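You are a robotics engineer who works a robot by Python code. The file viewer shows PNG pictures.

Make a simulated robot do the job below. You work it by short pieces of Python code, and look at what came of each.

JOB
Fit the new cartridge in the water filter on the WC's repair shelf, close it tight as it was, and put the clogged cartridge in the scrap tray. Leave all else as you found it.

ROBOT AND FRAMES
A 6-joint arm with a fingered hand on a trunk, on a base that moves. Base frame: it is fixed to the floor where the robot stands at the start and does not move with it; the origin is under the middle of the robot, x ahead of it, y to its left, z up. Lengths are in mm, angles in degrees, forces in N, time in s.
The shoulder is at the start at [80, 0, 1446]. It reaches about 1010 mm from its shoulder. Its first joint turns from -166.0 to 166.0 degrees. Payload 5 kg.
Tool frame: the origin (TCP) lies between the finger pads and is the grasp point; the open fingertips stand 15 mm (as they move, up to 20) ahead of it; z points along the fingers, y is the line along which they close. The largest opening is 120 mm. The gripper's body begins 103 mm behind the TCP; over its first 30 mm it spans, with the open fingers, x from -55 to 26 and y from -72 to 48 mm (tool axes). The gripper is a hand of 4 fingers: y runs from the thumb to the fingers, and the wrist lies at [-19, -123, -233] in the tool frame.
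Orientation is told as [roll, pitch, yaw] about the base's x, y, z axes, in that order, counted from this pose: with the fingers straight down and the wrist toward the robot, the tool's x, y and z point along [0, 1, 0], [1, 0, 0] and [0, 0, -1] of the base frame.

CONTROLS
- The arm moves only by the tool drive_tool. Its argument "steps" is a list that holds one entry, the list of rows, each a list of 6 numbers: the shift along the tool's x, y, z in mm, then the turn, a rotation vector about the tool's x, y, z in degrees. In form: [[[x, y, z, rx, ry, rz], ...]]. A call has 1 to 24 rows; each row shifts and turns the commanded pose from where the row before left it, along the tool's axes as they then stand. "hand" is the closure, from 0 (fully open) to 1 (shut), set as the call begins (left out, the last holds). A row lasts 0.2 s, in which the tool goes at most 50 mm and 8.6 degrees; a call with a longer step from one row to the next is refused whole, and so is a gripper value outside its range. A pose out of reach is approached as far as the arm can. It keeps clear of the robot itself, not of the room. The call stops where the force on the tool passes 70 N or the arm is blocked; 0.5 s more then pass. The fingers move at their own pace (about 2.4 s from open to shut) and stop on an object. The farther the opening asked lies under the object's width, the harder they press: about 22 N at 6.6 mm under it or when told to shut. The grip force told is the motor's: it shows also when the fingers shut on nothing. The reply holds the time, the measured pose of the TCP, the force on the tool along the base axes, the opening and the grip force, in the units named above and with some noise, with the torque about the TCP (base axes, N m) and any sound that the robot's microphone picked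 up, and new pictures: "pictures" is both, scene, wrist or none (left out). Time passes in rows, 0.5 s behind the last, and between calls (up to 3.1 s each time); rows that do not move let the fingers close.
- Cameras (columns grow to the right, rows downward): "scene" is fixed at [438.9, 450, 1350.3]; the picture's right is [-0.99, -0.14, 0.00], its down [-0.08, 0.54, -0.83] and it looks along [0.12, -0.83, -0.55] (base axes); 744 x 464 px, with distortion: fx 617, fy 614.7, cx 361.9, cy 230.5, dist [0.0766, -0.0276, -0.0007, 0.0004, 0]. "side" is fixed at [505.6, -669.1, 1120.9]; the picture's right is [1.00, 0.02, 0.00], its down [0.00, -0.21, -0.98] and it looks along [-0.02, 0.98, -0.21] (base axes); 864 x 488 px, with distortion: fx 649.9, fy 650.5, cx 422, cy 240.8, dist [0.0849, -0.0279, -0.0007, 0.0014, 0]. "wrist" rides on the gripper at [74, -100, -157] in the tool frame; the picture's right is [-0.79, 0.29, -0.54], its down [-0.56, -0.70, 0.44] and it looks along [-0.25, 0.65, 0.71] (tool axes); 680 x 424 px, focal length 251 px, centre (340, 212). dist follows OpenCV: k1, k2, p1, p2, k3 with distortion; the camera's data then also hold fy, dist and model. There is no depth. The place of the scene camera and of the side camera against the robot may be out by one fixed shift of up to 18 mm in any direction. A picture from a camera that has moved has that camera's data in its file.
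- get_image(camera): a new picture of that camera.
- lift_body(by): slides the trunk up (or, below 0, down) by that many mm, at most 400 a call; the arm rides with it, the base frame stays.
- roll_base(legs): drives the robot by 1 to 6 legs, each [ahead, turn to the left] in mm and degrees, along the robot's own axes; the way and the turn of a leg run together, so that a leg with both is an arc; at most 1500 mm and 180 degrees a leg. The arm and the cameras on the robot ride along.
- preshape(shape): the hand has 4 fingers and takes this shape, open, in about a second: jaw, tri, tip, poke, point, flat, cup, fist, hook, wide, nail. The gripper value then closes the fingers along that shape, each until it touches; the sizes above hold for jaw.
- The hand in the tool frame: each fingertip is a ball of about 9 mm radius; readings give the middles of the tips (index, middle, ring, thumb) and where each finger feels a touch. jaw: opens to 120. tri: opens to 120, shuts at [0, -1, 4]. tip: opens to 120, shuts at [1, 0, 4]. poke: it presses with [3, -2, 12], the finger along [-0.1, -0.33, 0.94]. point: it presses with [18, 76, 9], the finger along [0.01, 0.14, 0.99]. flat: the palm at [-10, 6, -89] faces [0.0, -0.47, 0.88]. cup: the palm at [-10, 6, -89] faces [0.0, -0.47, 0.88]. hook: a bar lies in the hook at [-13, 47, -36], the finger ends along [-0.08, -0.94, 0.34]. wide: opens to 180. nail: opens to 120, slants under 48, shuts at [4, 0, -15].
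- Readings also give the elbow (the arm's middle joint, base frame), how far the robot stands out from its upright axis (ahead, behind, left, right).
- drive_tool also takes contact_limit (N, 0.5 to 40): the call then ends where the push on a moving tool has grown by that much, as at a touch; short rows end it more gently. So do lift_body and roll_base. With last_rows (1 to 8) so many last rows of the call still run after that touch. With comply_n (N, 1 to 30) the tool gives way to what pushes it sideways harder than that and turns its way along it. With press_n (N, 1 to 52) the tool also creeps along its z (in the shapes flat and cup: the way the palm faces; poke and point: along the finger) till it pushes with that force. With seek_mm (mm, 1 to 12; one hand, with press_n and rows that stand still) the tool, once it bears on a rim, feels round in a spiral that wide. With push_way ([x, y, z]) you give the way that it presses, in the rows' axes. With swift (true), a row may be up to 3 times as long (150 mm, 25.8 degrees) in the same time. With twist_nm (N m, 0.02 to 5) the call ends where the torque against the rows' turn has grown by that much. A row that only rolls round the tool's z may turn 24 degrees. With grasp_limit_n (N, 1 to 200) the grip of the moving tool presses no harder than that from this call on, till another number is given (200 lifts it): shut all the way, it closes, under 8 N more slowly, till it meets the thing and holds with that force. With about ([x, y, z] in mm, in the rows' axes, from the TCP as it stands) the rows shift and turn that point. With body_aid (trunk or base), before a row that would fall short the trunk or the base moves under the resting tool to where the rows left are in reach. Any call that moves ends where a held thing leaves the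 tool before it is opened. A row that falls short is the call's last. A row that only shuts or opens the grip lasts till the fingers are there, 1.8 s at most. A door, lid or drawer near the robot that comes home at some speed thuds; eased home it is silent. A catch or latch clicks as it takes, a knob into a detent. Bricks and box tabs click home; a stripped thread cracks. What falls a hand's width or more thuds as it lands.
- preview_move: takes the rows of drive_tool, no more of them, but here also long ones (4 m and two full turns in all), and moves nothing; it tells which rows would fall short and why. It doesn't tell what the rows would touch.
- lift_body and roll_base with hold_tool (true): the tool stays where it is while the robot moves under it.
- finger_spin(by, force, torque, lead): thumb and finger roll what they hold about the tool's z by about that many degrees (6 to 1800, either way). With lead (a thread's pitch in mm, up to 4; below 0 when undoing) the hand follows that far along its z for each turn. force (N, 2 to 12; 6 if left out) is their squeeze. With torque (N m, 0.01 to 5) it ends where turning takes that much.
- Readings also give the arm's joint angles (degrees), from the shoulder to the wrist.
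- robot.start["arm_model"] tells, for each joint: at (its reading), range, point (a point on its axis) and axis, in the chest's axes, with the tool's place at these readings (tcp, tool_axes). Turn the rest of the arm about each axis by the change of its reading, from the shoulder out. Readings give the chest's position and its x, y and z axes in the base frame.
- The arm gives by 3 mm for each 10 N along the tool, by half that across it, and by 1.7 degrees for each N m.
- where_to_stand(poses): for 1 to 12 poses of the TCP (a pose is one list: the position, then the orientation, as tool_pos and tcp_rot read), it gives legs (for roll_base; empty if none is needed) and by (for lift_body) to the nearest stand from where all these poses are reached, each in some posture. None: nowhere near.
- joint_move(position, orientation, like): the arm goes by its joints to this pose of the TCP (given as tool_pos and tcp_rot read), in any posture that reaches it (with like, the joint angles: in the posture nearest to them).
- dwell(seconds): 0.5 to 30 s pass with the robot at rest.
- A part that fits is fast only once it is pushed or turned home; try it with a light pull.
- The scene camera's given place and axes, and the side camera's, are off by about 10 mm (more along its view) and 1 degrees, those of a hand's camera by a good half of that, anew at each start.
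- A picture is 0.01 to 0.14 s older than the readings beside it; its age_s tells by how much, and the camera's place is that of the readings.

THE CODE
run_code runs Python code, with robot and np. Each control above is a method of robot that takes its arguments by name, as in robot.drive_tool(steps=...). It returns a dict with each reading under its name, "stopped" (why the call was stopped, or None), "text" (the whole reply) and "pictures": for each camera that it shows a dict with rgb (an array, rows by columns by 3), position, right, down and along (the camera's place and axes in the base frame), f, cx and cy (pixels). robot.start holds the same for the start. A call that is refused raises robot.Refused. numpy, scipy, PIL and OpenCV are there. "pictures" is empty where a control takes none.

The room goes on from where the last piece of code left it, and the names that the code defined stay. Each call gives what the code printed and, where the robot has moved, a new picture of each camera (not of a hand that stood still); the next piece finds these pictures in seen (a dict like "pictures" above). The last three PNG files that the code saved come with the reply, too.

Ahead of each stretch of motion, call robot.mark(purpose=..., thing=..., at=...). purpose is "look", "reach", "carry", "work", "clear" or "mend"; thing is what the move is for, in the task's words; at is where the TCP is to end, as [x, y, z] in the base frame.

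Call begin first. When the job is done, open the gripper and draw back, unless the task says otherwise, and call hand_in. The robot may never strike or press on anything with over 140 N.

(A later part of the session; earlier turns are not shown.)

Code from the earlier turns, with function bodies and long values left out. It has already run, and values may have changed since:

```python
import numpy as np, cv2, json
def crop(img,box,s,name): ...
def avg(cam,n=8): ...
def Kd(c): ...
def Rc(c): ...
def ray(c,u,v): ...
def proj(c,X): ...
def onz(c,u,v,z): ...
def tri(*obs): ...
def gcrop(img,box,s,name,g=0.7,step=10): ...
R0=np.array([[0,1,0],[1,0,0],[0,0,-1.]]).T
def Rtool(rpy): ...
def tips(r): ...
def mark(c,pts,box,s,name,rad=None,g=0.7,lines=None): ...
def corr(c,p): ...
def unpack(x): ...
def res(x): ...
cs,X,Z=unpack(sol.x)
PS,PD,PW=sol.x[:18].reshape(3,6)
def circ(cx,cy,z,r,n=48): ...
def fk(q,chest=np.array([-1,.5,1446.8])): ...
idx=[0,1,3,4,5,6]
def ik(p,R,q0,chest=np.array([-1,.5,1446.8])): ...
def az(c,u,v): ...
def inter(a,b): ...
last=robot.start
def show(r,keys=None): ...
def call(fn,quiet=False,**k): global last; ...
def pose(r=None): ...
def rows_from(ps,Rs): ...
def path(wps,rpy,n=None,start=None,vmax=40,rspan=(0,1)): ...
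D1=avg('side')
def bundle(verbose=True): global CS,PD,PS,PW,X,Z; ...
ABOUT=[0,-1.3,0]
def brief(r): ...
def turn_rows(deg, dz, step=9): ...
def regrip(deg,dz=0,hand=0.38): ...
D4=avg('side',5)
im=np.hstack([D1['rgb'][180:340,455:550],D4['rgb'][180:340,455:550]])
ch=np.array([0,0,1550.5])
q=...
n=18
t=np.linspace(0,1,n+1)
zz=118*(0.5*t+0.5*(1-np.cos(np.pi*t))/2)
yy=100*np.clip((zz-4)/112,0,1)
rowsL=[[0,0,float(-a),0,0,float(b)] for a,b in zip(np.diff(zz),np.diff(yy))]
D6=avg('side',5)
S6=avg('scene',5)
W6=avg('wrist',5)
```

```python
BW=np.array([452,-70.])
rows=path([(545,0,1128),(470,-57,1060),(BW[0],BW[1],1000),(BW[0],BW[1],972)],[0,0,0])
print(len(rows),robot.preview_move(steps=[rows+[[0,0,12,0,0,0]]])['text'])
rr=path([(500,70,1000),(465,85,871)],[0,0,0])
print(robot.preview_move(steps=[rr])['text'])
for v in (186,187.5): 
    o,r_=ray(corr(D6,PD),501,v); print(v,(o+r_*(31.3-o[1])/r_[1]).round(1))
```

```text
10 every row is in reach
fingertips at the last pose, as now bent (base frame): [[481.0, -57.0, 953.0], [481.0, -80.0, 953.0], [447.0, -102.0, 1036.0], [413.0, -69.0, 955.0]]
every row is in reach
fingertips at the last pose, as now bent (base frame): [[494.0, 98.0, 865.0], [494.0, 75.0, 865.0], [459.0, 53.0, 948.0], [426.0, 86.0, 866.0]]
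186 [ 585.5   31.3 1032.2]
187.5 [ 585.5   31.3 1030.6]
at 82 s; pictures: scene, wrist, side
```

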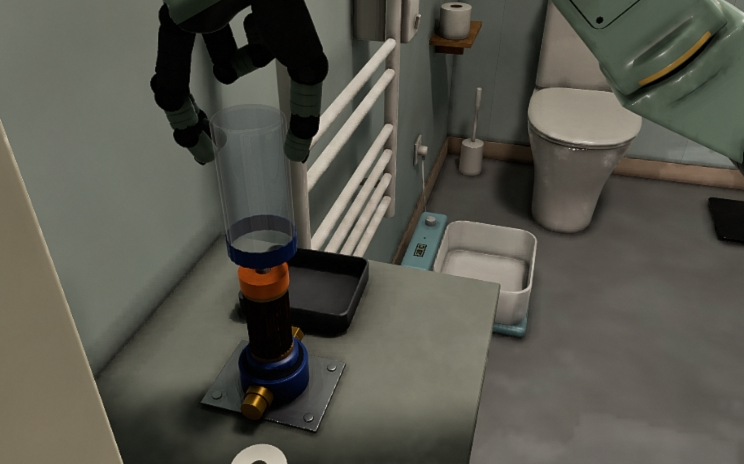

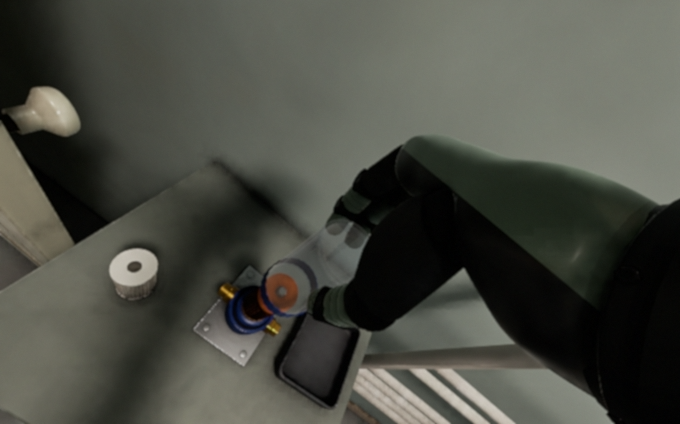

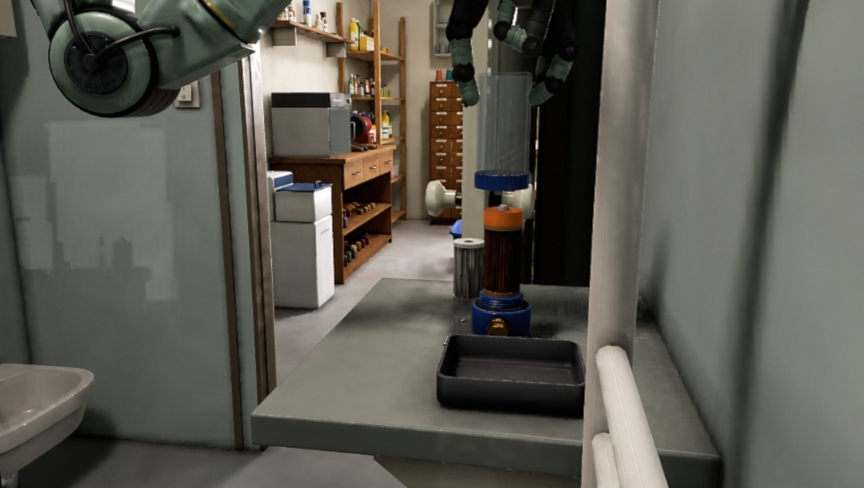

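```python
rows=path([(540,-4,1130),(472,-56,1065),(BW[0],BW[1],1000),(BW[0],BW[1],971)],[0,0,0],vmax=32)
r=call('drive_tool',quiet=True,steps=[rows]); brief(r)
r=call('drive_tool',steps=[[[0,0,2,0,0,0]]*8],contact_limit=3)
gcrop(avg('side',3)['rgb'],(290,170,470,400),4,'a.png')
```

```text
84.6 [450.3, -69.9, 970.1] [0.1, 0.2, 0.0] F [0.0, 0.1, -1.9] T [0.0, -0.01, 0.0] gap 44.1 22.1 [12.4, 30.4, 5.4] [-10.9, 29.1, 5.8] [0.8, -38.1, 3.9] None []
clock: 86.5 | tool_pos: [452.1, -69.7, 960.7] | tcp_rot: [0.1, 0.1, 0.0] | force: [0.6, -0.1, 1.4] | wrist_torque: [0.02, -0.01, 0.04] | finger_gap: 44.6 | gripper_force: 21.9 | fingertips: [[11.2, 30.3, 4.5], [-10.9, 29.1, 5.8], [-33.6, -5.6, -78.3], [0.8, -38.1, 3.9]] | touch: [[9.0, 25.3, 4.9], [-7.7, 24.8, 5.6], -, [0.0, -31.2, 3.4]] | joint angles: [19.7, -15.9, 0.0, 120.0, 12.5, -69.4, -20.3] | joints allow a turn about the tool's z of: [0.0, -80.0] | stopped in row 7: the force on the tool changed by as much as was asked; the commanded pose now lies on the row's line, as far along as the tool got
at 87 s; pictures: scene, wrist, side, a.png
```

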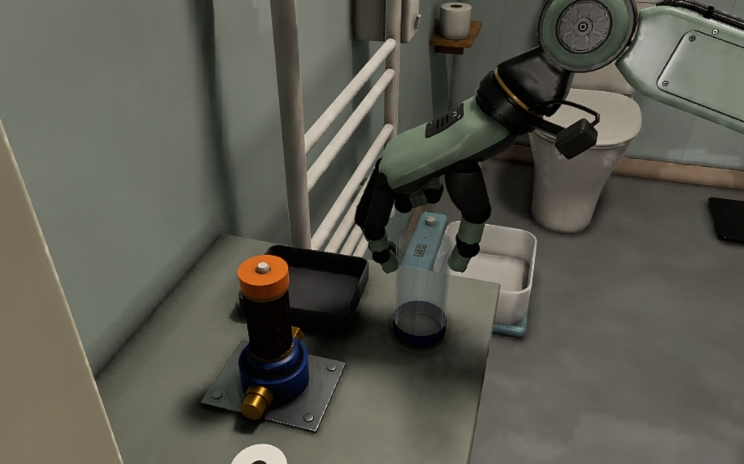

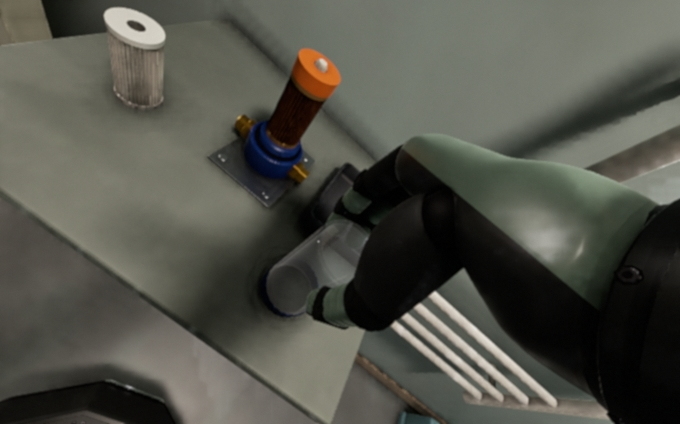

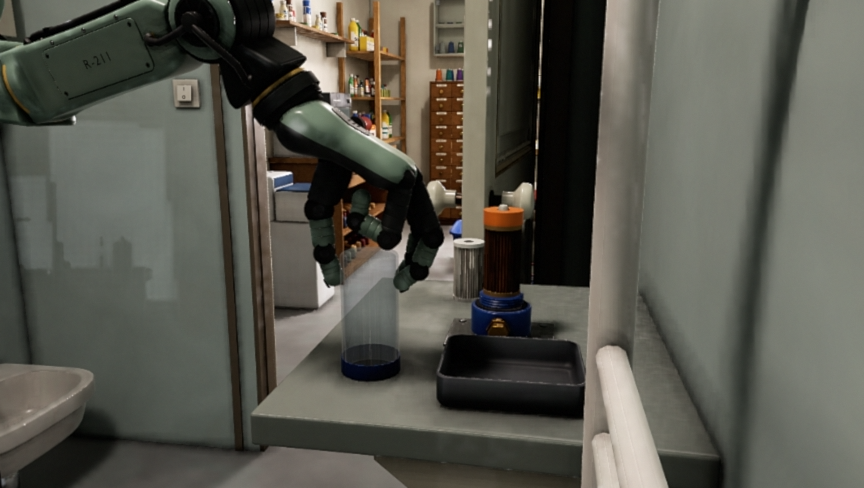

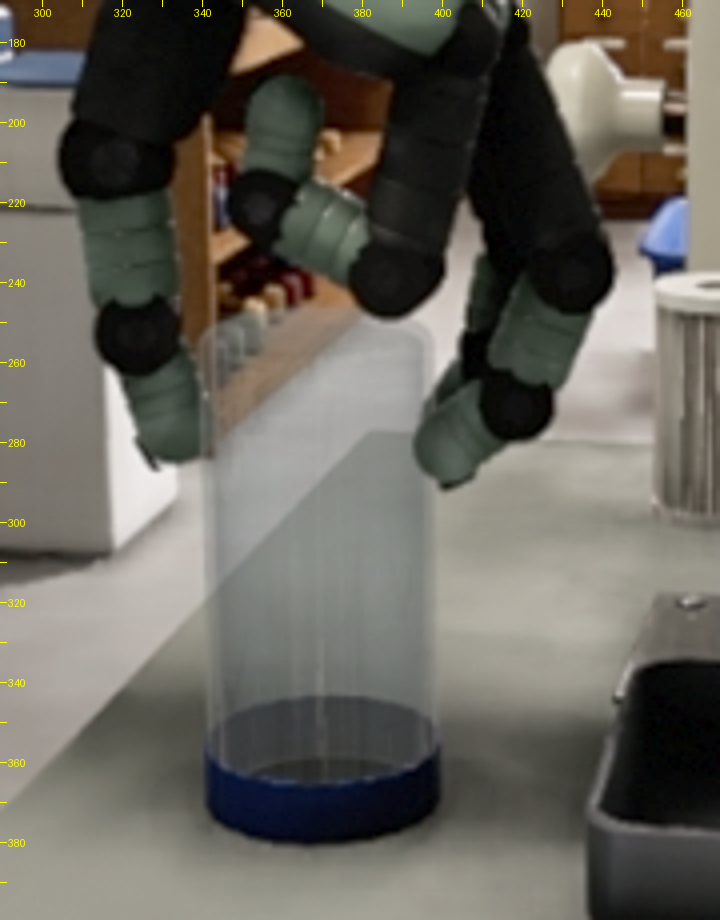

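```python
W7=avg('wrist',6); r7=last; S7=avg('scene',5); D7=avg('side',5)
robot.mark(purpose='clear',thing='filter bowl',at=[452,-70,1005])
r=call('drive_tool',quiet=True,steps=[[[0]*6]],hand=0.40); brief(r)
BOWLPOSE=pose()
robot.mark(purpose='reach',thing='orange ring on the cartridge',at=[588,31,1002])
p0=pose()[0]
rows=path([(p0[0],p0[1],1003),(500,-32,1042),(587.8,31.3,1036),(587.8,31.3,1002.5)],[0,0,0],vmax=28)
ps=np.cumsum(np.array(rows)[:,:3],0)@R0.T+p0; print(ps.round(0))
```

```text
88.0 [452.1, -69.8, 960.6] [0.1, 0.1, 0.0] F [-0.8, -0.4, -0.8] T [0.0, -0.01, 0.0] gap 72.9 0.2 [10.8, 43.9, 5.0] [-11.2, 45.0, 4.0] [-0.1, -46.6, 4.2] None []
[[ 452.  -70.  970.]
 [ 452.  -70.  983.]
 [ 452.  -70.  996.]
 [ 453.  -69. 1008.]
 [ 461.  -62. 1021.]
 [ 476.  -50. 1034.]
 [ 494.  -36. 1041.]
 [ 511.  -23. 1042.]
 [ 533.   -8. 1042.]
 [ 554.    8. 1041.]
 [ 572.   21. 1039.]
 [ 584.   29. 1038.]
 [ 588.   31. 1036.]
 [ 588.   31. 1027.]
 [ 588.   31. 1014.]
 [ 588.   31. 1003.]]
at 88 s; pictures: scene, wrist, side
```

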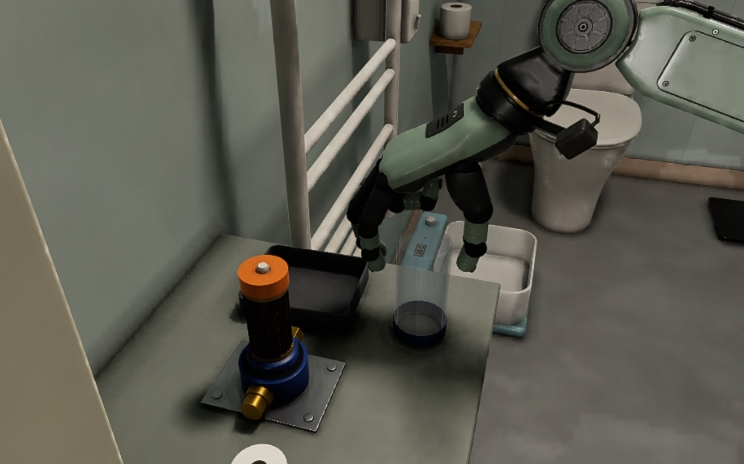

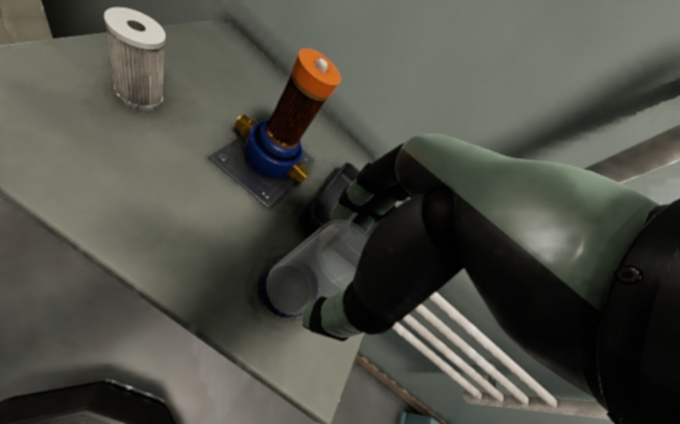

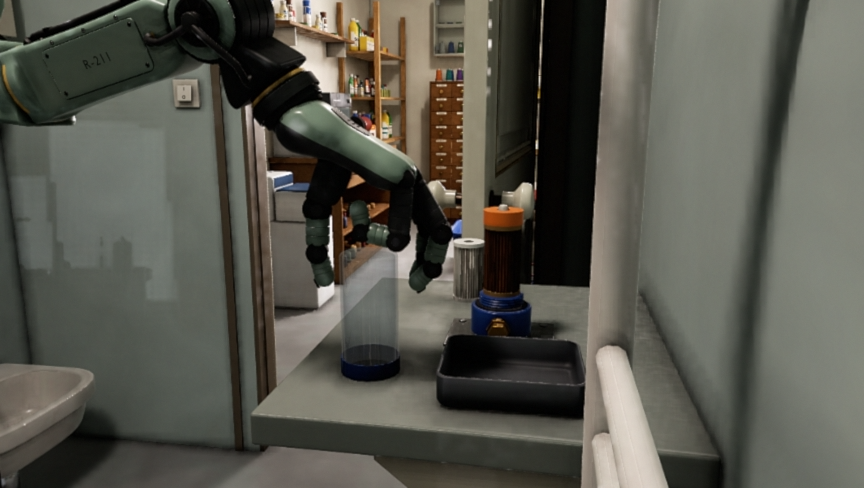

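```python
rows=path([(p0[0],p0[1],1003),(500,-32,1042),(588.3,31.3,1036),(588.3,31.3,1003)],[0,0,0],vmax=28)
r=call('drive_tool',steps=[rows+[[0]*6]],hand=0.45)
D8=avg('side',4);S8=avg('scene',4);W8=avg('wrist',4);r8=last
gcrop(D8['rgb'],(440,150,580,300),6,'a.png')
gcrop(S8['rgb'],(180,200,340,330),6,'b.png')
mark(corr(W8,PW),[X['pin']]+list(tips(last)),(260,180,420,350),5,'c.png')
```

```text
clock: 91.8 | tool_pos: [587.2, 31.8, 1002.7] | tcp_rot: [0.1, 0.1, 0.0] | force: [-0.1, 0.1, 0.0] | wrist_torque: [0.01, 0.01, 0.02] | finger_gap: 65.8 | gripper_force: 0.1 | fingertips: [[11.5, 42.4, 5.6], [-10.1, 42.3, 4.7], [-32.8, -7.6, -65.1], [0.2, -43.3, 3.9]] | joint angles: [-1.8, 2.4, 0.0, 109.6, -1.1, -75.1, 1.8] | joints allow a turn about the tool's z of: [90.0, -110.0]
at 92 s; pictures: scene, wrist, side, a.png, b.png, c.png
```

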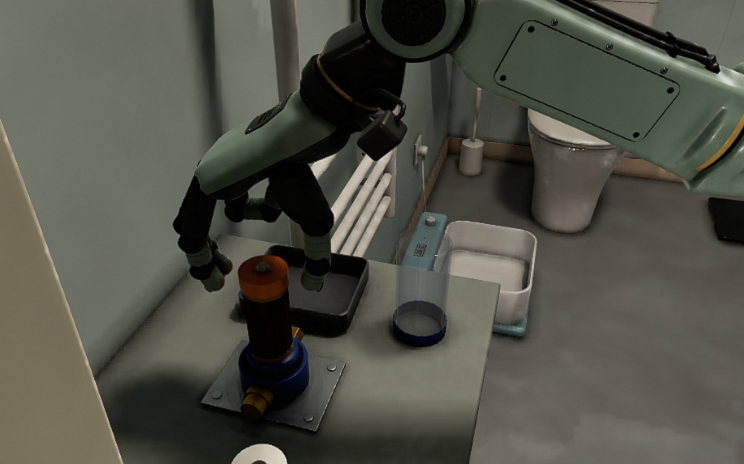

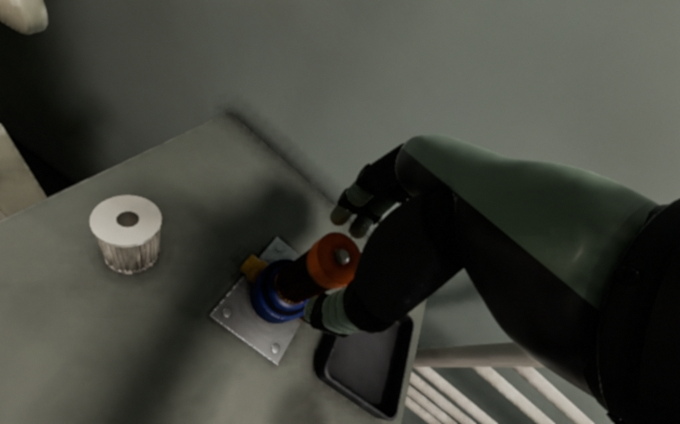

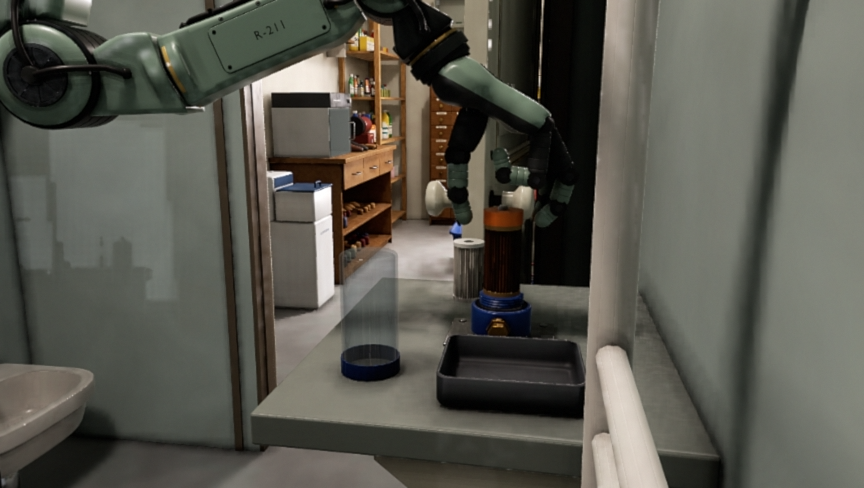

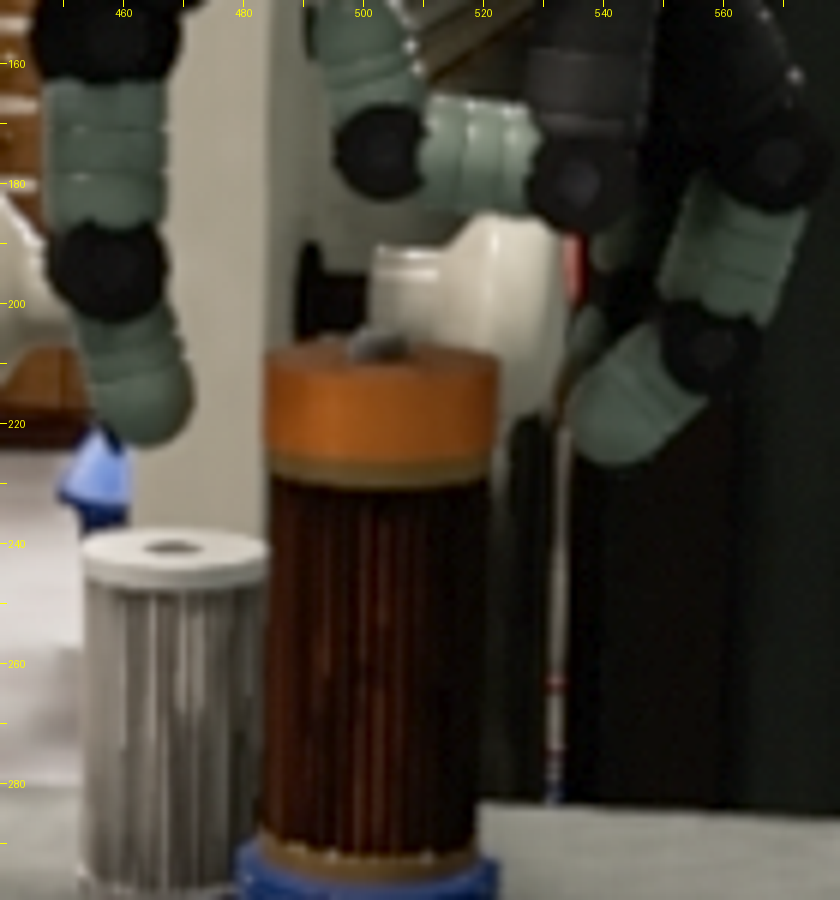

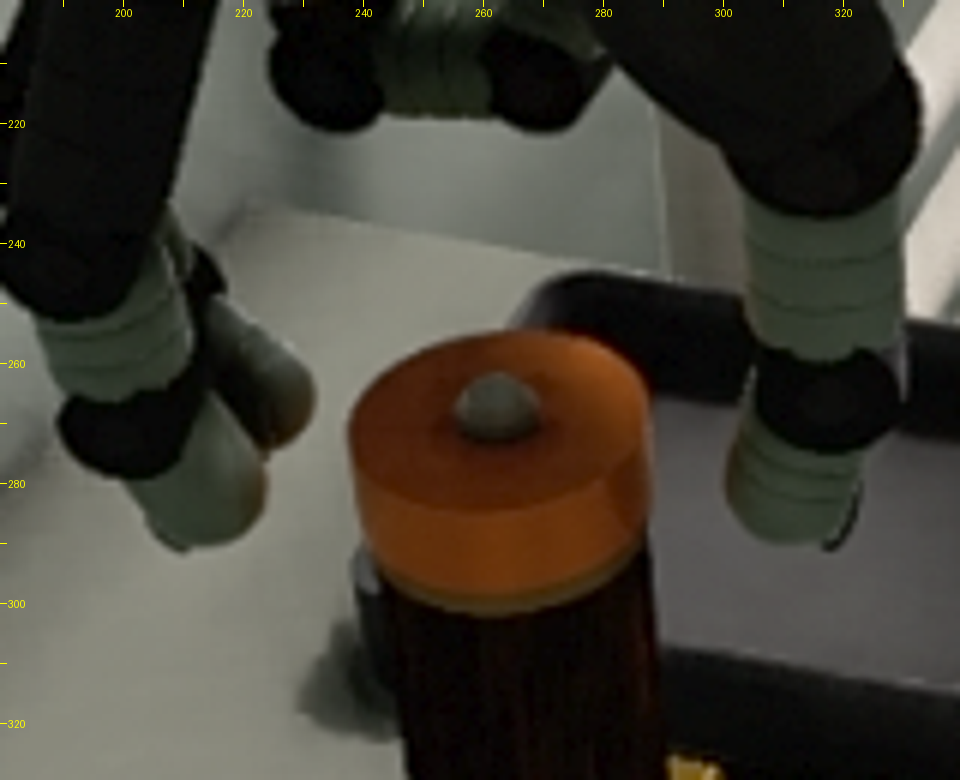

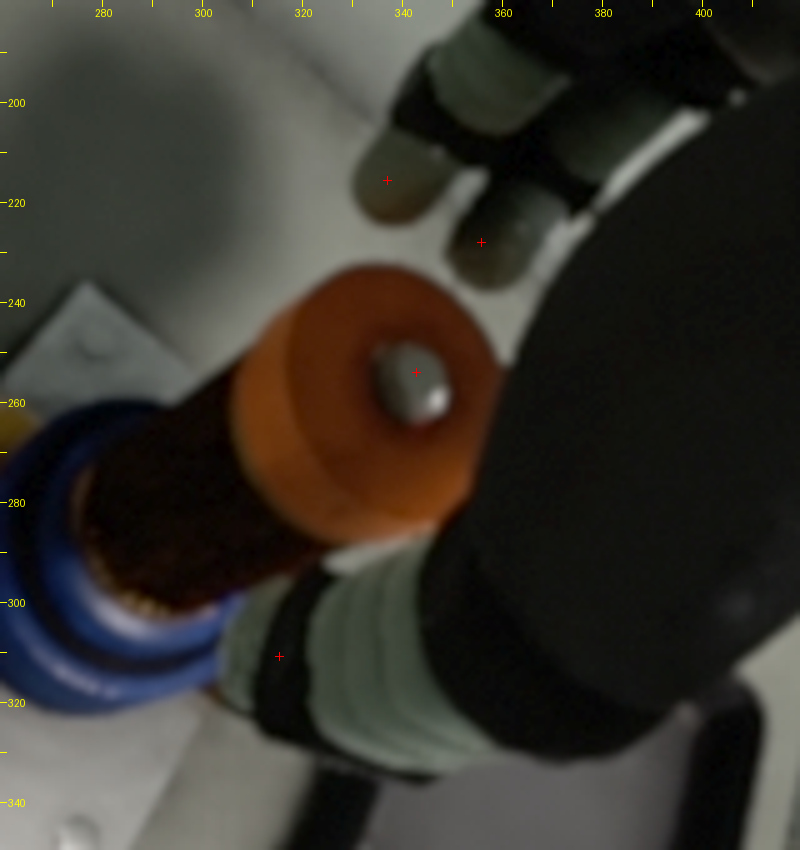

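```python
r=call('drive_tool',steps=[[[0]*6]],hand=1.0,grasp_limit_n=14)
RINGPOSE=pose(); rRing=r
robot.mark(purpose='carry',thing='orange ring',at=[465,85,873])
r=call('drive_tool',steps=[[[0,0,-3,0,0,0]]+[[0,0,-5,0,0,0]]*6],contact_limit=5)
D9=avg('side',4);S9=avg('scene',4);W9=avg('wrist',4);r9=last
gcrop(D9['rgb'],(440,130,580,280),6,'a.png')
gcrop(S9['rgb'],(180,180,340,330),6,'b.png')
mark(corr(W9,PW),[X['pin']]+list(tips(last)),(260,180,420,350),5,'c.png')
```

```text
clock: 93.7 | tool_pos: [587.5, 31.7, 1002.4] | tcp_rot: [0.1, 0.1, 0.0] | force: [1.1, -1.1, 0.5] | mean force: [0.63, -0.07, 0.17] | wrist_torque: [-0.01, 0.04, -0.02] | finger_gap: 34.9 | gripper_force: 10.7 | fingertips: [[12.2, 24.4, 5.8], [-10.3, 25.3, 5.1], [-32.8, -8.9, -70.8], [0.8, -29.6, 3.3]] | touch: [[7.7, 19.7, 5.3], [-8.2, 18.7, 4.8], -, [0.2, -21.8, 3.3]] | joint angles: [-1.8, 2.4, 0.0, 109.6, -1.1, -75.1, 1.8] | joints allow a turn about the tool's z of: [90.0, -110.0]
clock: 95.5 | tool_pos: [587.4, 32.7, 1037.9] | tcp_rot: [0.1, 0.1, 0.0] | force: [0.4, -0.3, 0.3] | wrist_torque: [-0.02, -0.03, 0.0] | finger_gap: 34.1 | gripper_force: 13.8 | fingertips: [[10.4, 25.0, 5.2], [-11.8, 23.7, 5.6], [-32.7, -5.0, -76.5], [0.8, -29.6, 3.3]] | touch: [[7.7, 20.2, 5.4], [-8.8, 17.7, 4.7], -, [0.7, -21.7, 2.8]] | joint angles: [-2.0, 3.9, 0.0, 113.9, -1.2, -80.9, 1.9] | joints allow a turn about the tool's z of: [80.0, -100.0]
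at 96 s; pictures: scene, wrist, side, a.png, b.png, c.png
```

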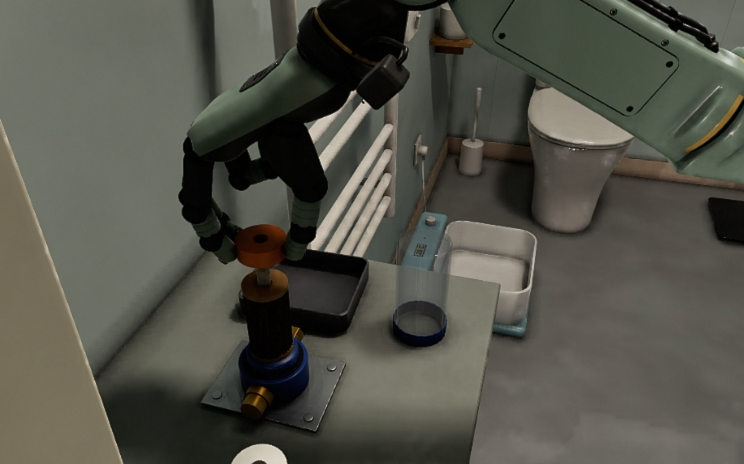

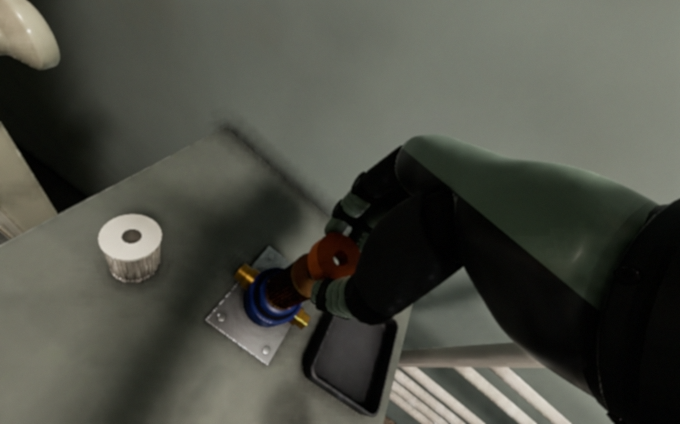

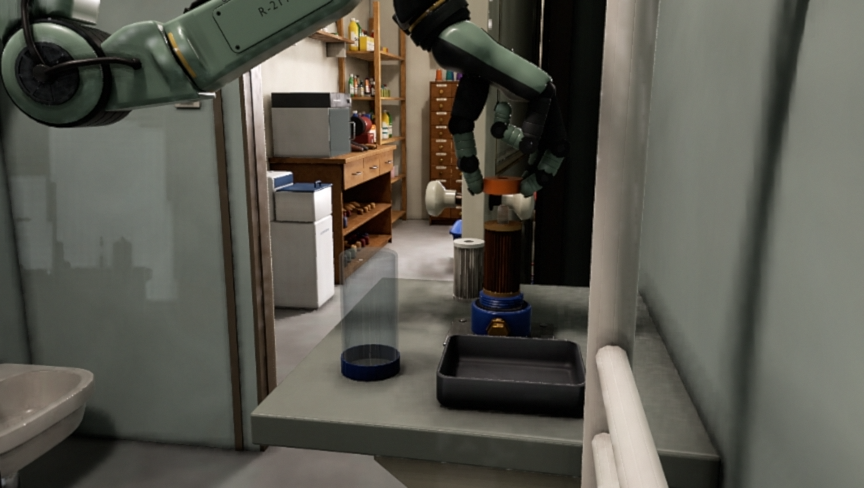

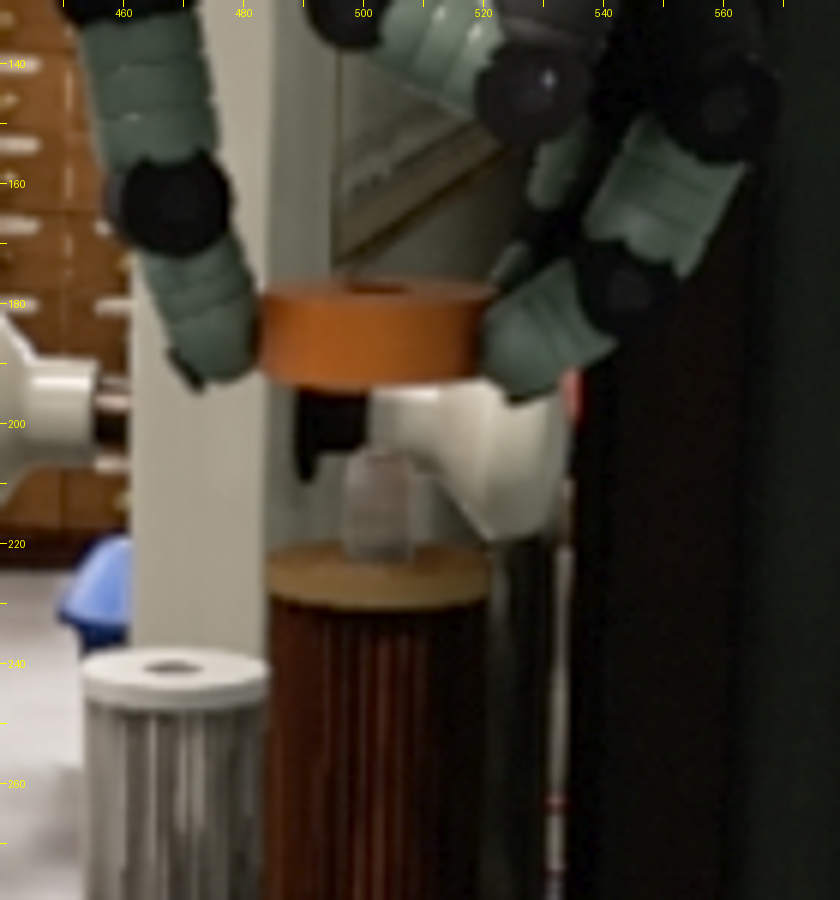

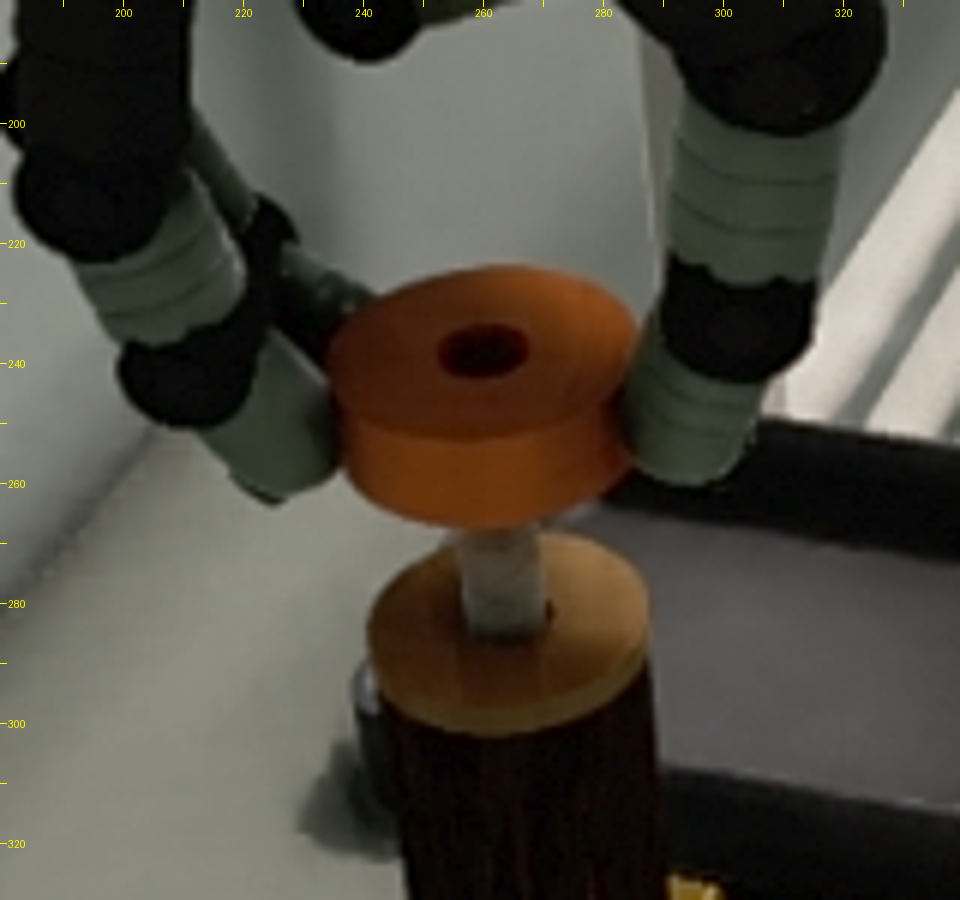

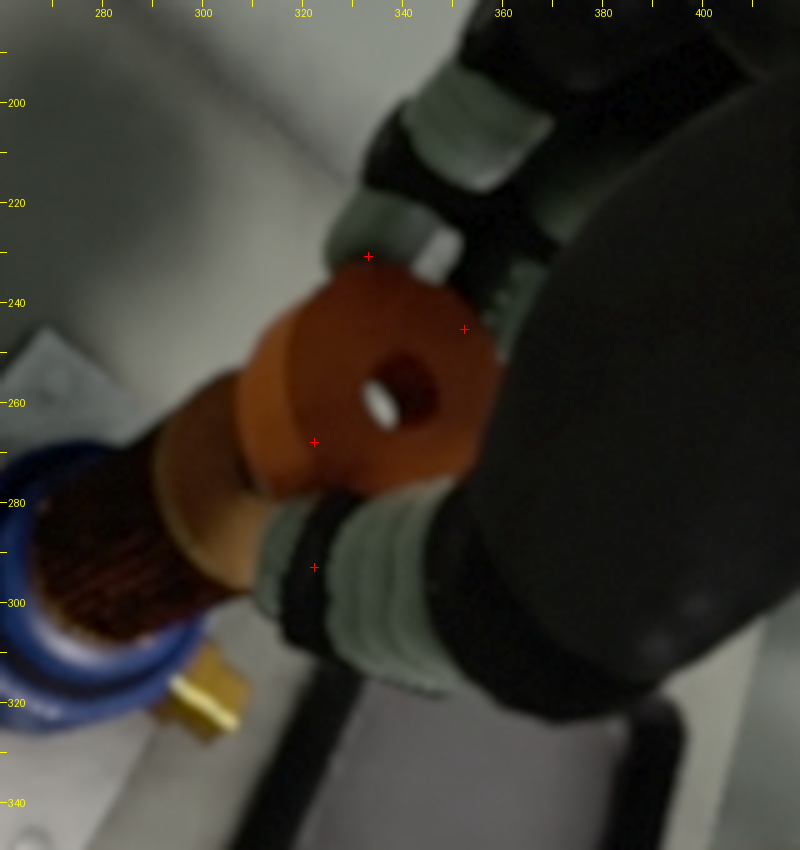

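```python
RG=np.array([465,85.])
rows=path([(535,57,1036),(478,80,975),(RG[0],RG[1],920),(RG[0],RG[1],884)],[0,0,0],vmax=32)
r=call('drive_tool',quiet=True,steps=[rows]); brief(r)
r=call('drive_tool',steps=[[[0,0,2,0,0,0]]*7],contact_limit=2.5)
gcrop(avg('side',3)['rgb'],(330,250,450,350),7,'a.png')
gcrop(avg('scene',3)['rgb'],(310,360,460,464),6,'b.png')
```

```text
98.2 [464.8, 84.2, 881.3] [0.1, 0.1, 0.0] F [-0.1, -0.1, 0.6] T [-0.02, -0.01, 0.01] gap 33.3 13.9 [12.1, 25.2, 5.2] [-11.8, 23.7, 5.6] [-0.3, -29.6, 2.6] None []
clock: 99.9 | tool_pos: [464.8, 84.5, 875.3] | tcp_rot: [0.1, 0.1, 0.0] | force: [-0.3, 0.5, 1.2] | wrist_torque: [0.01, -0.04, 0.02] | finger_gap: 32.9 | gripper_force: 13.4 | fingertips: [[11.8, 23.3, 4.6], [-11.8, 23.7, 5.6], [-32.7, -5.0, -76.5], [-0.3, -29.6, 2.6]] | touch: [[9.2, 19.5, 5.6], [-8.1, 18.2, 4.8], -, [0.8, -23.1, 3.2]] | joint angles: [-14.0, -15.2, 0.0, 105.2, -10.3, -54.3, 17.4] | joints allow a turn about the tool's z of: [110.0, -150.0] | stopped in row 6: the force on the tool changed by as much as was asked; the commanded pose now lies on the row's line, as far along as the tool got
at 100 s; pictures: scene, wrist, side, a.png, b.png
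```

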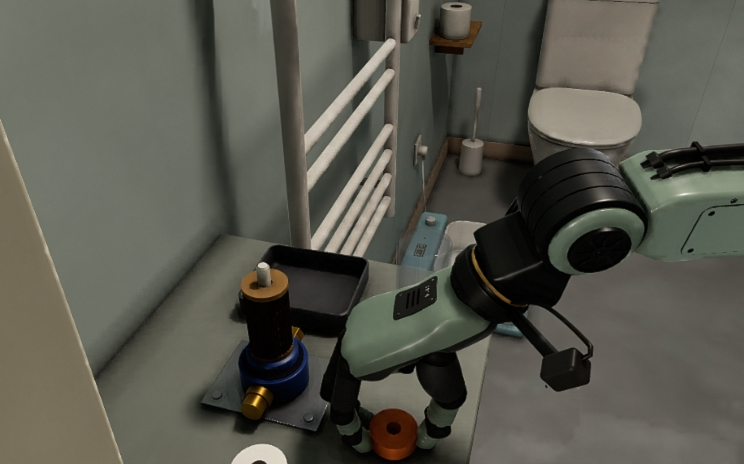

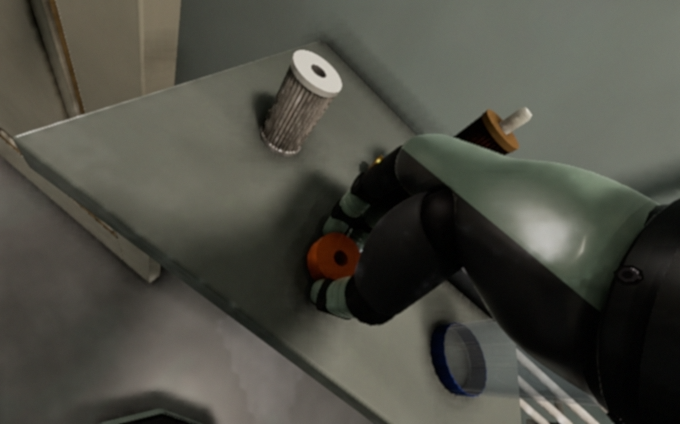

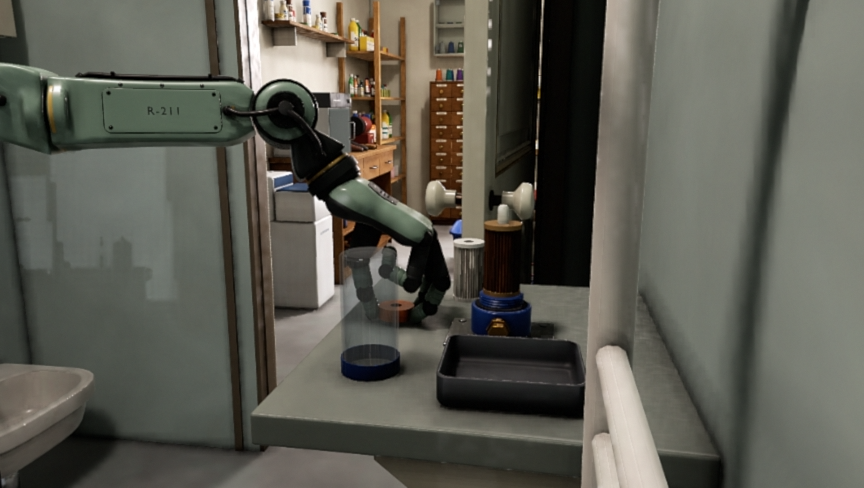

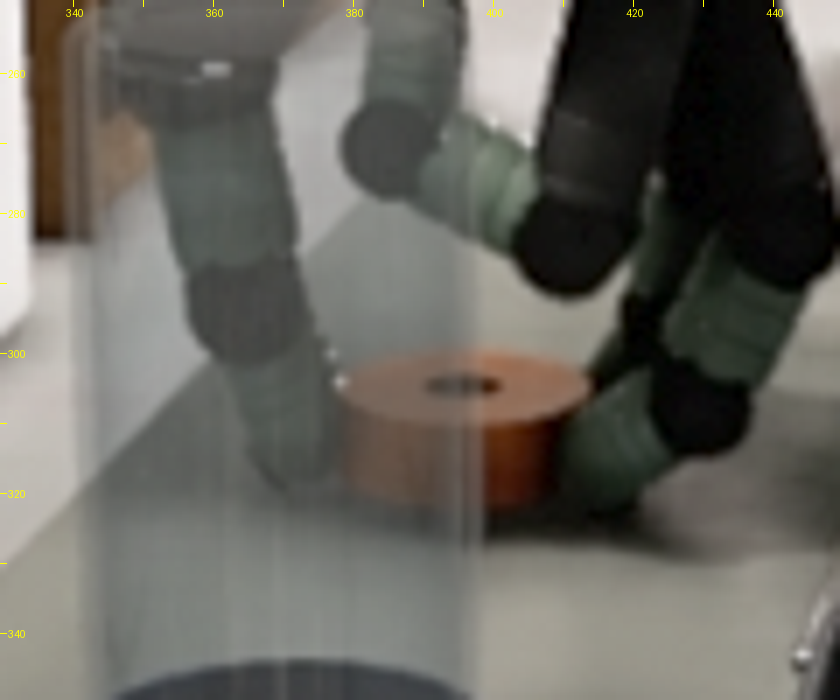

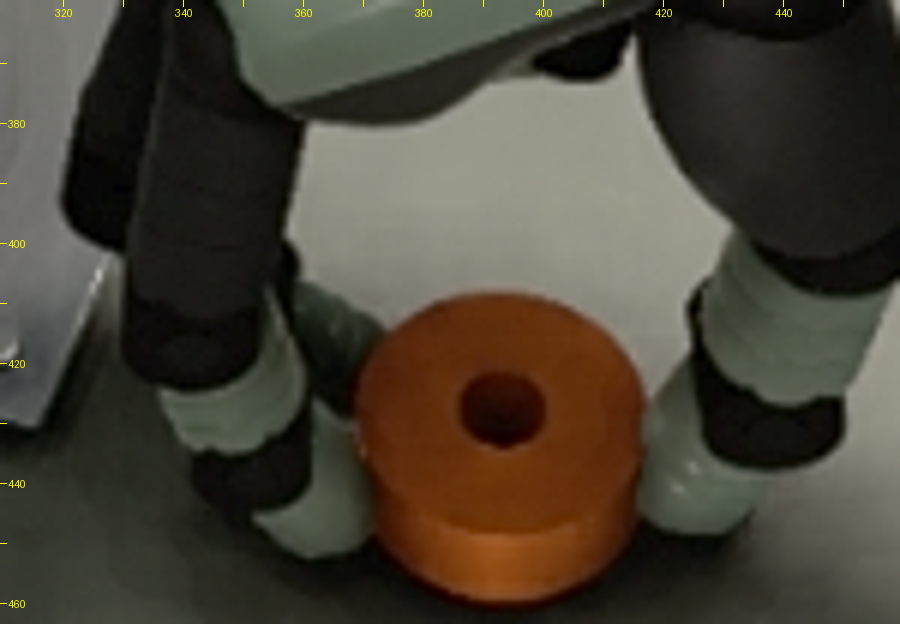

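```python
W10=avg('wrist',5); r10=last
robot.mark(purpose='clear',thing='orange ring',at=[465,85,905])
r=call('drive_tool',quiet=True,steps=[[[0]*6]],hand=0.48); brief(r)
RINGSET=pose()
robot.mark(purpose='reach',thing='clogged cartridge',at=[588,31.5,975])
p0=pose()[0]
rows=path([(p0[0],p0[1],910),(485,74,985),(540,50,1036),(588,31.6,1034),(588,31.6,975)],[0,0,0],vmax=32)
r=call('drive_tool',steps=[rows+[[0]*6]])
D11=avg('side',4);S11=avg('scene',4);W11=avg('wrist',4);r11=last
gcrop(D11['rgb'],(440,170,580,320),6,'a.png')
gcrop(S11['rgb'],(180,220,340,370),6,'b.png')
mark(corr(W11,PW),[X['pin']]+list(tips(last)),(260,180,420,350),5,'c.png')
```

```text
101.4 [464.8, 84.5, 875.1] [0.1, 0.1, 0.0] F [0.0, 0.2, -0.3] T [-0.01, 0.0, 0.01] gap 63.9 0.0 [11.0, 42.2, 4.4] [-11.9, 41.3, 3.9] [0.3, -41.5, 3.0] None []
clock: 104.7 | tool_pos: [586.2, 29.2, 974.5] | tcp_rot: [-0.2, -0.2, 0.0] | force: [-0.2, -0.4, 0.0] | wrist_torque: [0.02, 0.0, 0.01] | finger_gap: 63.4 | gripper_force: 0.2 | fingertips: [[11.2, 39.9, 2.9], [-12.2, 40.6, 4.4], [-32.7, -7.2, -64.2], [0.3, -41.5, 3.0]] | joint angles: [-1.6, 1.1, 0.0, 105.8, -1.2, -69.7, 1.6] | joints allow a turn about the tool's z of: [100.0, -120.0]
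at 105 s; pictures: scene, wrist, side, a.png, b.png, c.png
```

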